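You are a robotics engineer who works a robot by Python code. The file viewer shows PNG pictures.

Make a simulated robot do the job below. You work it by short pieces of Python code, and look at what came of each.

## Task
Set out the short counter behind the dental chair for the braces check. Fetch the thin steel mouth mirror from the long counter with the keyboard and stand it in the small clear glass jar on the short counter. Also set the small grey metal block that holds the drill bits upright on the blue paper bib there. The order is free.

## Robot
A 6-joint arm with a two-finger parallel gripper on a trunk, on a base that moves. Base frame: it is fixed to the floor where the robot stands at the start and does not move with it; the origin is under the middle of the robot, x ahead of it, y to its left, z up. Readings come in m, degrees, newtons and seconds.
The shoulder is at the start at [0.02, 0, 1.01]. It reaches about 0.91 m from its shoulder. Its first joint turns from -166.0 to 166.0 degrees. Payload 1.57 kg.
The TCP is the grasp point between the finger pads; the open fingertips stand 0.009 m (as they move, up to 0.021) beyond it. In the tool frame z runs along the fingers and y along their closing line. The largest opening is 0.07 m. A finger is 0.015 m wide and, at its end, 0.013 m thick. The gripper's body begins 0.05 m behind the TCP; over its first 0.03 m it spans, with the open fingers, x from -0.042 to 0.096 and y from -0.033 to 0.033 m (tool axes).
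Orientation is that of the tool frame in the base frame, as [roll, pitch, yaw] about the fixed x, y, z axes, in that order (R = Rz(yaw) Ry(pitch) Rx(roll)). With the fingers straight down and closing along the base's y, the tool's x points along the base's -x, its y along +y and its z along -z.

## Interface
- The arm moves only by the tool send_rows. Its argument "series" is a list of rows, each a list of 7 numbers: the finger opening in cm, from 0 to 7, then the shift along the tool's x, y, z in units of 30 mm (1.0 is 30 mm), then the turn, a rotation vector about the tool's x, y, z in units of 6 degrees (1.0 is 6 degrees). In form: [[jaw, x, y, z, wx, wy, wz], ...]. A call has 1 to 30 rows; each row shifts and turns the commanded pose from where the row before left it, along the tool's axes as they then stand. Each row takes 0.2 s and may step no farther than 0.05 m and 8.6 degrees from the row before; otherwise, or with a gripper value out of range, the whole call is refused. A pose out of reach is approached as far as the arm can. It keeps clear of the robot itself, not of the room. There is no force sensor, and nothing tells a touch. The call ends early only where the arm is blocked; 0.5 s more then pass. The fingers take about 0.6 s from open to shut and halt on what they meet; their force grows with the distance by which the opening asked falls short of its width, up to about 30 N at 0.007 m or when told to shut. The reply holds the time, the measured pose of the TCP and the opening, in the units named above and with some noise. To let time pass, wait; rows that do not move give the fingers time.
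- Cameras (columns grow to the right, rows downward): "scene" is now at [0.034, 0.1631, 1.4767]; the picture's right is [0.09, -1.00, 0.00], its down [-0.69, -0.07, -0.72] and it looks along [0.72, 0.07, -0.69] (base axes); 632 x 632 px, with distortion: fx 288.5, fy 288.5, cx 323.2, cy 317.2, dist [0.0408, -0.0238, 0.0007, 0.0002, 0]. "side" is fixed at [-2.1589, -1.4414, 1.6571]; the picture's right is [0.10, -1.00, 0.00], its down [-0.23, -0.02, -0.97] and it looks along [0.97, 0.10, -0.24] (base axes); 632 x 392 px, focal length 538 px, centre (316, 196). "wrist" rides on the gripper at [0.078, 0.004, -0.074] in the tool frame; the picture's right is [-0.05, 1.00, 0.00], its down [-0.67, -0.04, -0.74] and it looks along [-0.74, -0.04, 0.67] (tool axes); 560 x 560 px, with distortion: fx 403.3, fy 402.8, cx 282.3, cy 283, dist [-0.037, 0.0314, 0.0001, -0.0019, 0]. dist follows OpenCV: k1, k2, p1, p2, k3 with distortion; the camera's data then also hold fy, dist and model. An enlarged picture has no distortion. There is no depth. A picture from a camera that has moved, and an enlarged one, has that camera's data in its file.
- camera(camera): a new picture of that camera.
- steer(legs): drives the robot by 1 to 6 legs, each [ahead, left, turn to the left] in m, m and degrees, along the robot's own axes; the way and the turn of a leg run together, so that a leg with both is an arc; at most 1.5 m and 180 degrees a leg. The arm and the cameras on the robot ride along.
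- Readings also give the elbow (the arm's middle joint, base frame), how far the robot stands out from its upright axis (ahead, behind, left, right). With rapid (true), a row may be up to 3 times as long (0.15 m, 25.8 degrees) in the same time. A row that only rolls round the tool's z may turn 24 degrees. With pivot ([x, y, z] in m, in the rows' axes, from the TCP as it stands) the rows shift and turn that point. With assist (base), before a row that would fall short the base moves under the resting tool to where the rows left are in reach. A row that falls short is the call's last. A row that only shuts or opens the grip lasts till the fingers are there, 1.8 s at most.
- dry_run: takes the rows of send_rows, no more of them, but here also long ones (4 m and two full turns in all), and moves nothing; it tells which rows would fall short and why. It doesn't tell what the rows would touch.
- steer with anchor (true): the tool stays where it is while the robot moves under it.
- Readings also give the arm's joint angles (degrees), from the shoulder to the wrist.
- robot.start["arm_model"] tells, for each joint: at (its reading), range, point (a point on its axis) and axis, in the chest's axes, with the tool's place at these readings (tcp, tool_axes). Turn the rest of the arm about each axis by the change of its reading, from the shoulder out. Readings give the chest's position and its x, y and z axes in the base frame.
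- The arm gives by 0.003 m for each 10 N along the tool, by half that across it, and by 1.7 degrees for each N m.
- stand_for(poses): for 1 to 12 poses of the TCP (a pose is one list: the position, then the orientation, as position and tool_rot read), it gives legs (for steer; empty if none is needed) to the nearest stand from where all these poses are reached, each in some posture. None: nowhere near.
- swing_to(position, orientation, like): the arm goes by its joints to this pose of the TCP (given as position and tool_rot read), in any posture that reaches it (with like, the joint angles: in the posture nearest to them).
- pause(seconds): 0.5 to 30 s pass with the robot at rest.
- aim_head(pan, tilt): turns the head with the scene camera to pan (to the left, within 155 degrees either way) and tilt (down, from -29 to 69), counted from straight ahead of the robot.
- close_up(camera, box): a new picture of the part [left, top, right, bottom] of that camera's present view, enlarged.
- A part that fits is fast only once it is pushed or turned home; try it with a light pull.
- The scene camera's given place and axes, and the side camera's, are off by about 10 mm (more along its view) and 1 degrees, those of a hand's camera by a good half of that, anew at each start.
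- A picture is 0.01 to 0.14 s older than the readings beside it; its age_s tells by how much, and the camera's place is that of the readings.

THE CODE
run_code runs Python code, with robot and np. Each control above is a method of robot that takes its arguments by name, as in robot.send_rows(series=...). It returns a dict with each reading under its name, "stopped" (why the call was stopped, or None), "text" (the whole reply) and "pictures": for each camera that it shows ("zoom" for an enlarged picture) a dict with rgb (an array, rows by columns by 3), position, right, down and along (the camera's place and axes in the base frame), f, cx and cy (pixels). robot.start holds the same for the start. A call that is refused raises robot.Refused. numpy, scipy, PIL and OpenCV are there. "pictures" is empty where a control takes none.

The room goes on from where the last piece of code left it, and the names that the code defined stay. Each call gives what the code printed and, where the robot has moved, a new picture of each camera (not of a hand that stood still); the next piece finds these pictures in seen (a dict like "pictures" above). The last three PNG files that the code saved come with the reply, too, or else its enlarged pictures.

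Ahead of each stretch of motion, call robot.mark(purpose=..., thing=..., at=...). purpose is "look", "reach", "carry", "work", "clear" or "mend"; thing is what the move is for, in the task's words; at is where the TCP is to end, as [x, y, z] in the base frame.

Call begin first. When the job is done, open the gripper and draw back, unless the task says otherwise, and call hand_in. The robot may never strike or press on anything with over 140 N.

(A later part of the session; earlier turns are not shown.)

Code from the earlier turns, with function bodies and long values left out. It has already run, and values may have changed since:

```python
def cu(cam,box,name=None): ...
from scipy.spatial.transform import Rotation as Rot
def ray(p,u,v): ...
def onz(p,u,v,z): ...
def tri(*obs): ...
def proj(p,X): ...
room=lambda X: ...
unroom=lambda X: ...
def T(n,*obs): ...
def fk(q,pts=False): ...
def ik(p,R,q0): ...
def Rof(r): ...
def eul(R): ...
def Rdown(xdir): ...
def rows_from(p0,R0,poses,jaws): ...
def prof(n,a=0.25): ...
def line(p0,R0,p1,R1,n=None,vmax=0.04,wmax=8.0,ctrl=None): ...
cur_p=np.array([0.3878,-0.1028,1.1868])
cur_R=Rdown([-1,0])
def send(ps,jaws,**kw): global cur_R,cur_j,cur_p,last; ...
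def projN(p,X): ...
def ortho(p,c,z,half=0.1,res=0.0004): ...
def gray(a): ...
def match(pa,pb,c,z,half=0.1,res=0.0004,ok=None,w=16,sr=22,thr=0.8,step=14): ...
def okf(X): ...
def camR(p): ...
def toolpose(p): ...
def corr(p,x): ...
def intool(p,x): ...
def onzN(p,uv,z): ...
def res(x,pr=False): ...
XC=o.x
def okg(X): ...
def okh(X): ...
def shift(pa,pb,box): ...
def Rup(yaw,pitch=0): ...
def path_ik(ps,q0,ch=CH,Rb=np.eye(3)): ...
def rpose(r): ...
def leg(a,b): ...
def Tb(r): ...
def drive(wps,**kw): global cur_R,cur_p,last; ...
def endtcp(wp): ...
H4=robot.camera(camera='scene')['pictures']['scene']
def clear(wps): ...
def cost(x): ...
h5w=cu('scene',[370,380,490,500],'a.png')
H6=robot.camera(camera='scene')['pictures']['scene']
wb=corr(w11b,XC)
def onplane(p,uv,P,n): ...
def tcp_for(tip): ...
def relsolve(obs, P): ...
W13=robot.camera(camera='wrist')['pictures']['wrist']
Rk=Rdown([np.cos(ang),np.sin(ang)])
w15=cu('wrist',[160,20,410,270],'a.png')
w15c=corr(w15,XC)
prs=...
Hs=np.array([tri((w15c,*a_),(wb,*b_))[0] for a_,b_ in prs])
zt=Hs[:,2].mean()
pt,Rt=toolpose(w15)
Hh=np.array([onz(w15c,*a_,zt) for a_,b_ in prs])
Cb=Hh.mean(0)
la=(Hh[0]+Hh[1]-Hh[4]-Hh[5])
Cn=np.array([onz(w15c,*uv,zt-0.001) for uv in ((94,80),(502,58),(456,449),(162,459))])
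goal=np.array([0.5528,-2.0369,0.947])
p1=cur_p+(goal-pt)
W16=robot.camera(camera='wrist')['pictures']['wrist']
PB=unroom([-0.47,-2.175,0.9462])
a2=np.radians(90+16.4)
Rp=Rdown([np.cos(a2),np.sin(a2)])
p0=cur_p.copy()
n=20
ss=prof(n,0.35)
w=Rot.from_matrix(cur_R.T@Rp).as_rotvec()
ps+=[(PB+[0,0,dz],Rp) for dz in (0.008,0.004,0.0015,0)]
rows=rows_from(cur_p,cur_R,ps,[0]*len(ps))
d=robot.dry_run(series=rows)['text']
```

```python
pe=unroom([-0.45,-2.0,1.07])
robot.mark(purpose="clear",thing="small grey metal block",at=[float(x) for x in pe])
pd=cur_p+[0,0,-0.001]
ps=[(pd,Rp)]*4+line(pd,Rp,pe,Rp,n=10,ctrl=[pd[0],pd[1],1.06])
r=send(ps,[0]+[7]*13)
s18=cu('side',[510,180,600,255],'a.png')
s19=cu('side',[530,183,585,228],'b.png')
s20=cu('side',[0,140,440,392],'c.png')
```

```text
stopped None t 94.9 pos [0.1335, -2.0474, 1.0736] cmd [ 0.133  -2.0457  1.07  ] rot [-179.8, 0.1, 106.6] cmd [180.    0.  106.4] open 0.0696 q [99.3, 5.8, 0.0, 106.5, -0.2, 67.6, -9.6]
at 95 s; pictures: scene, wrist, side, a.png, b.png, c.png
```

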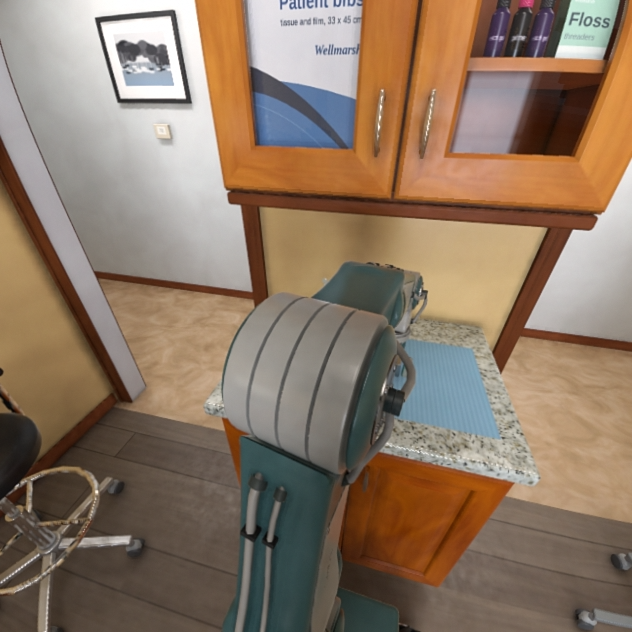

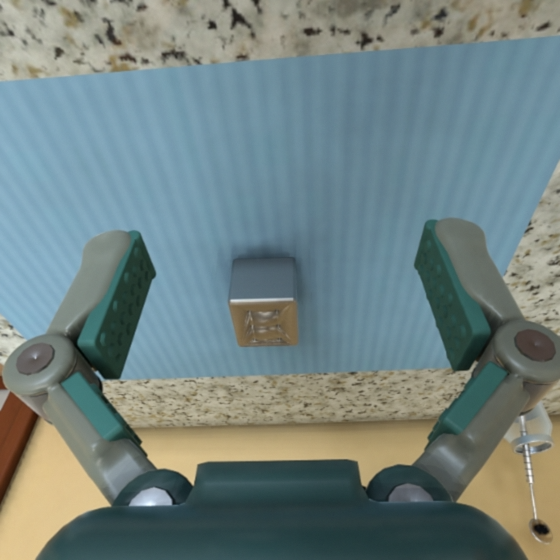

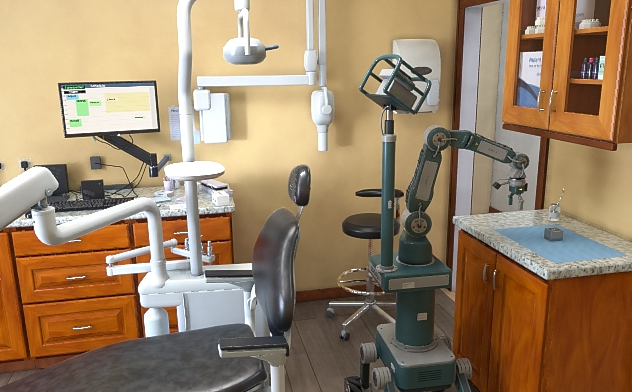

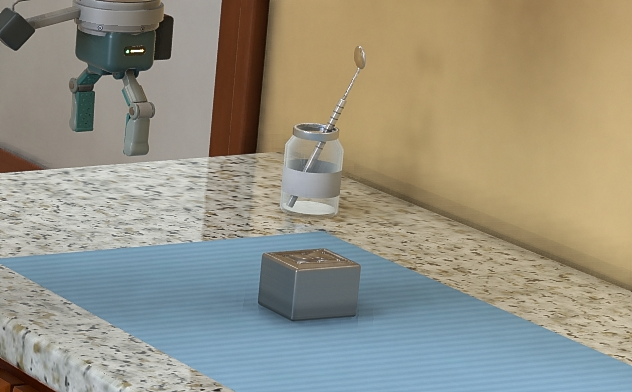

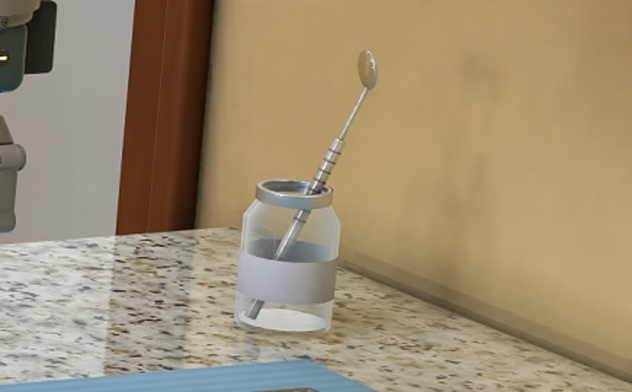

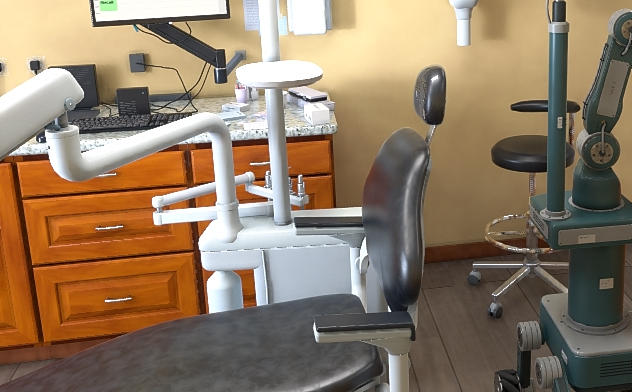

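```python
Hn=robot.camera(camera='scene')['pictures']['scene']
print('now',[room(onz(Hn,*uv,0.03)).round(3) for uv in ((585,620),(620,561))])
print('before',[room(onz(h5w,*uv,0.03)).round(3) for uv in ((295,115),(293,445))], room(onz(H4,270,181,0.03)).round(3))
hz=cu('scene',[532,532,632,632],'a.png')
```

```text
now [array([-1.269, -2.033,  0.03 ]), array([-1.482, -2.27 ,  0.03 ])]
before [array([-1.284, -1.999,  0.03 ]), array([-1.444, -1.729,  0.03 ])] [-1.293 -2.152  0.03 ]
at 95 s; pictures: a.png
```

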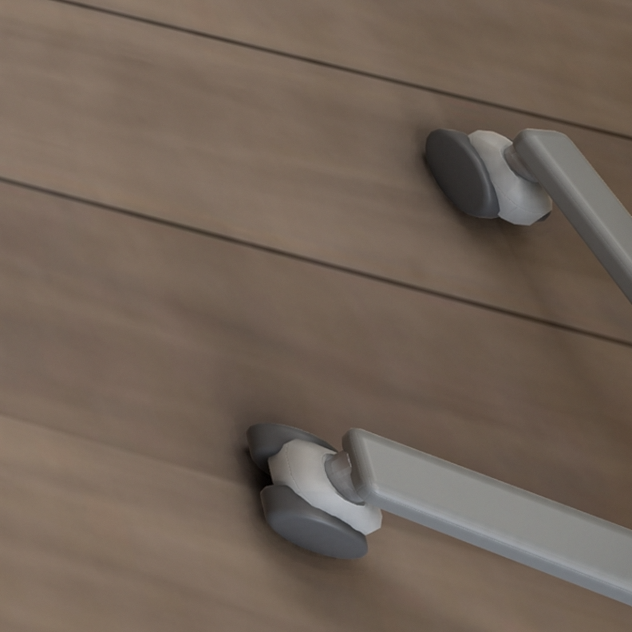

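Request:
hand_in()

```text
Handed in.
```

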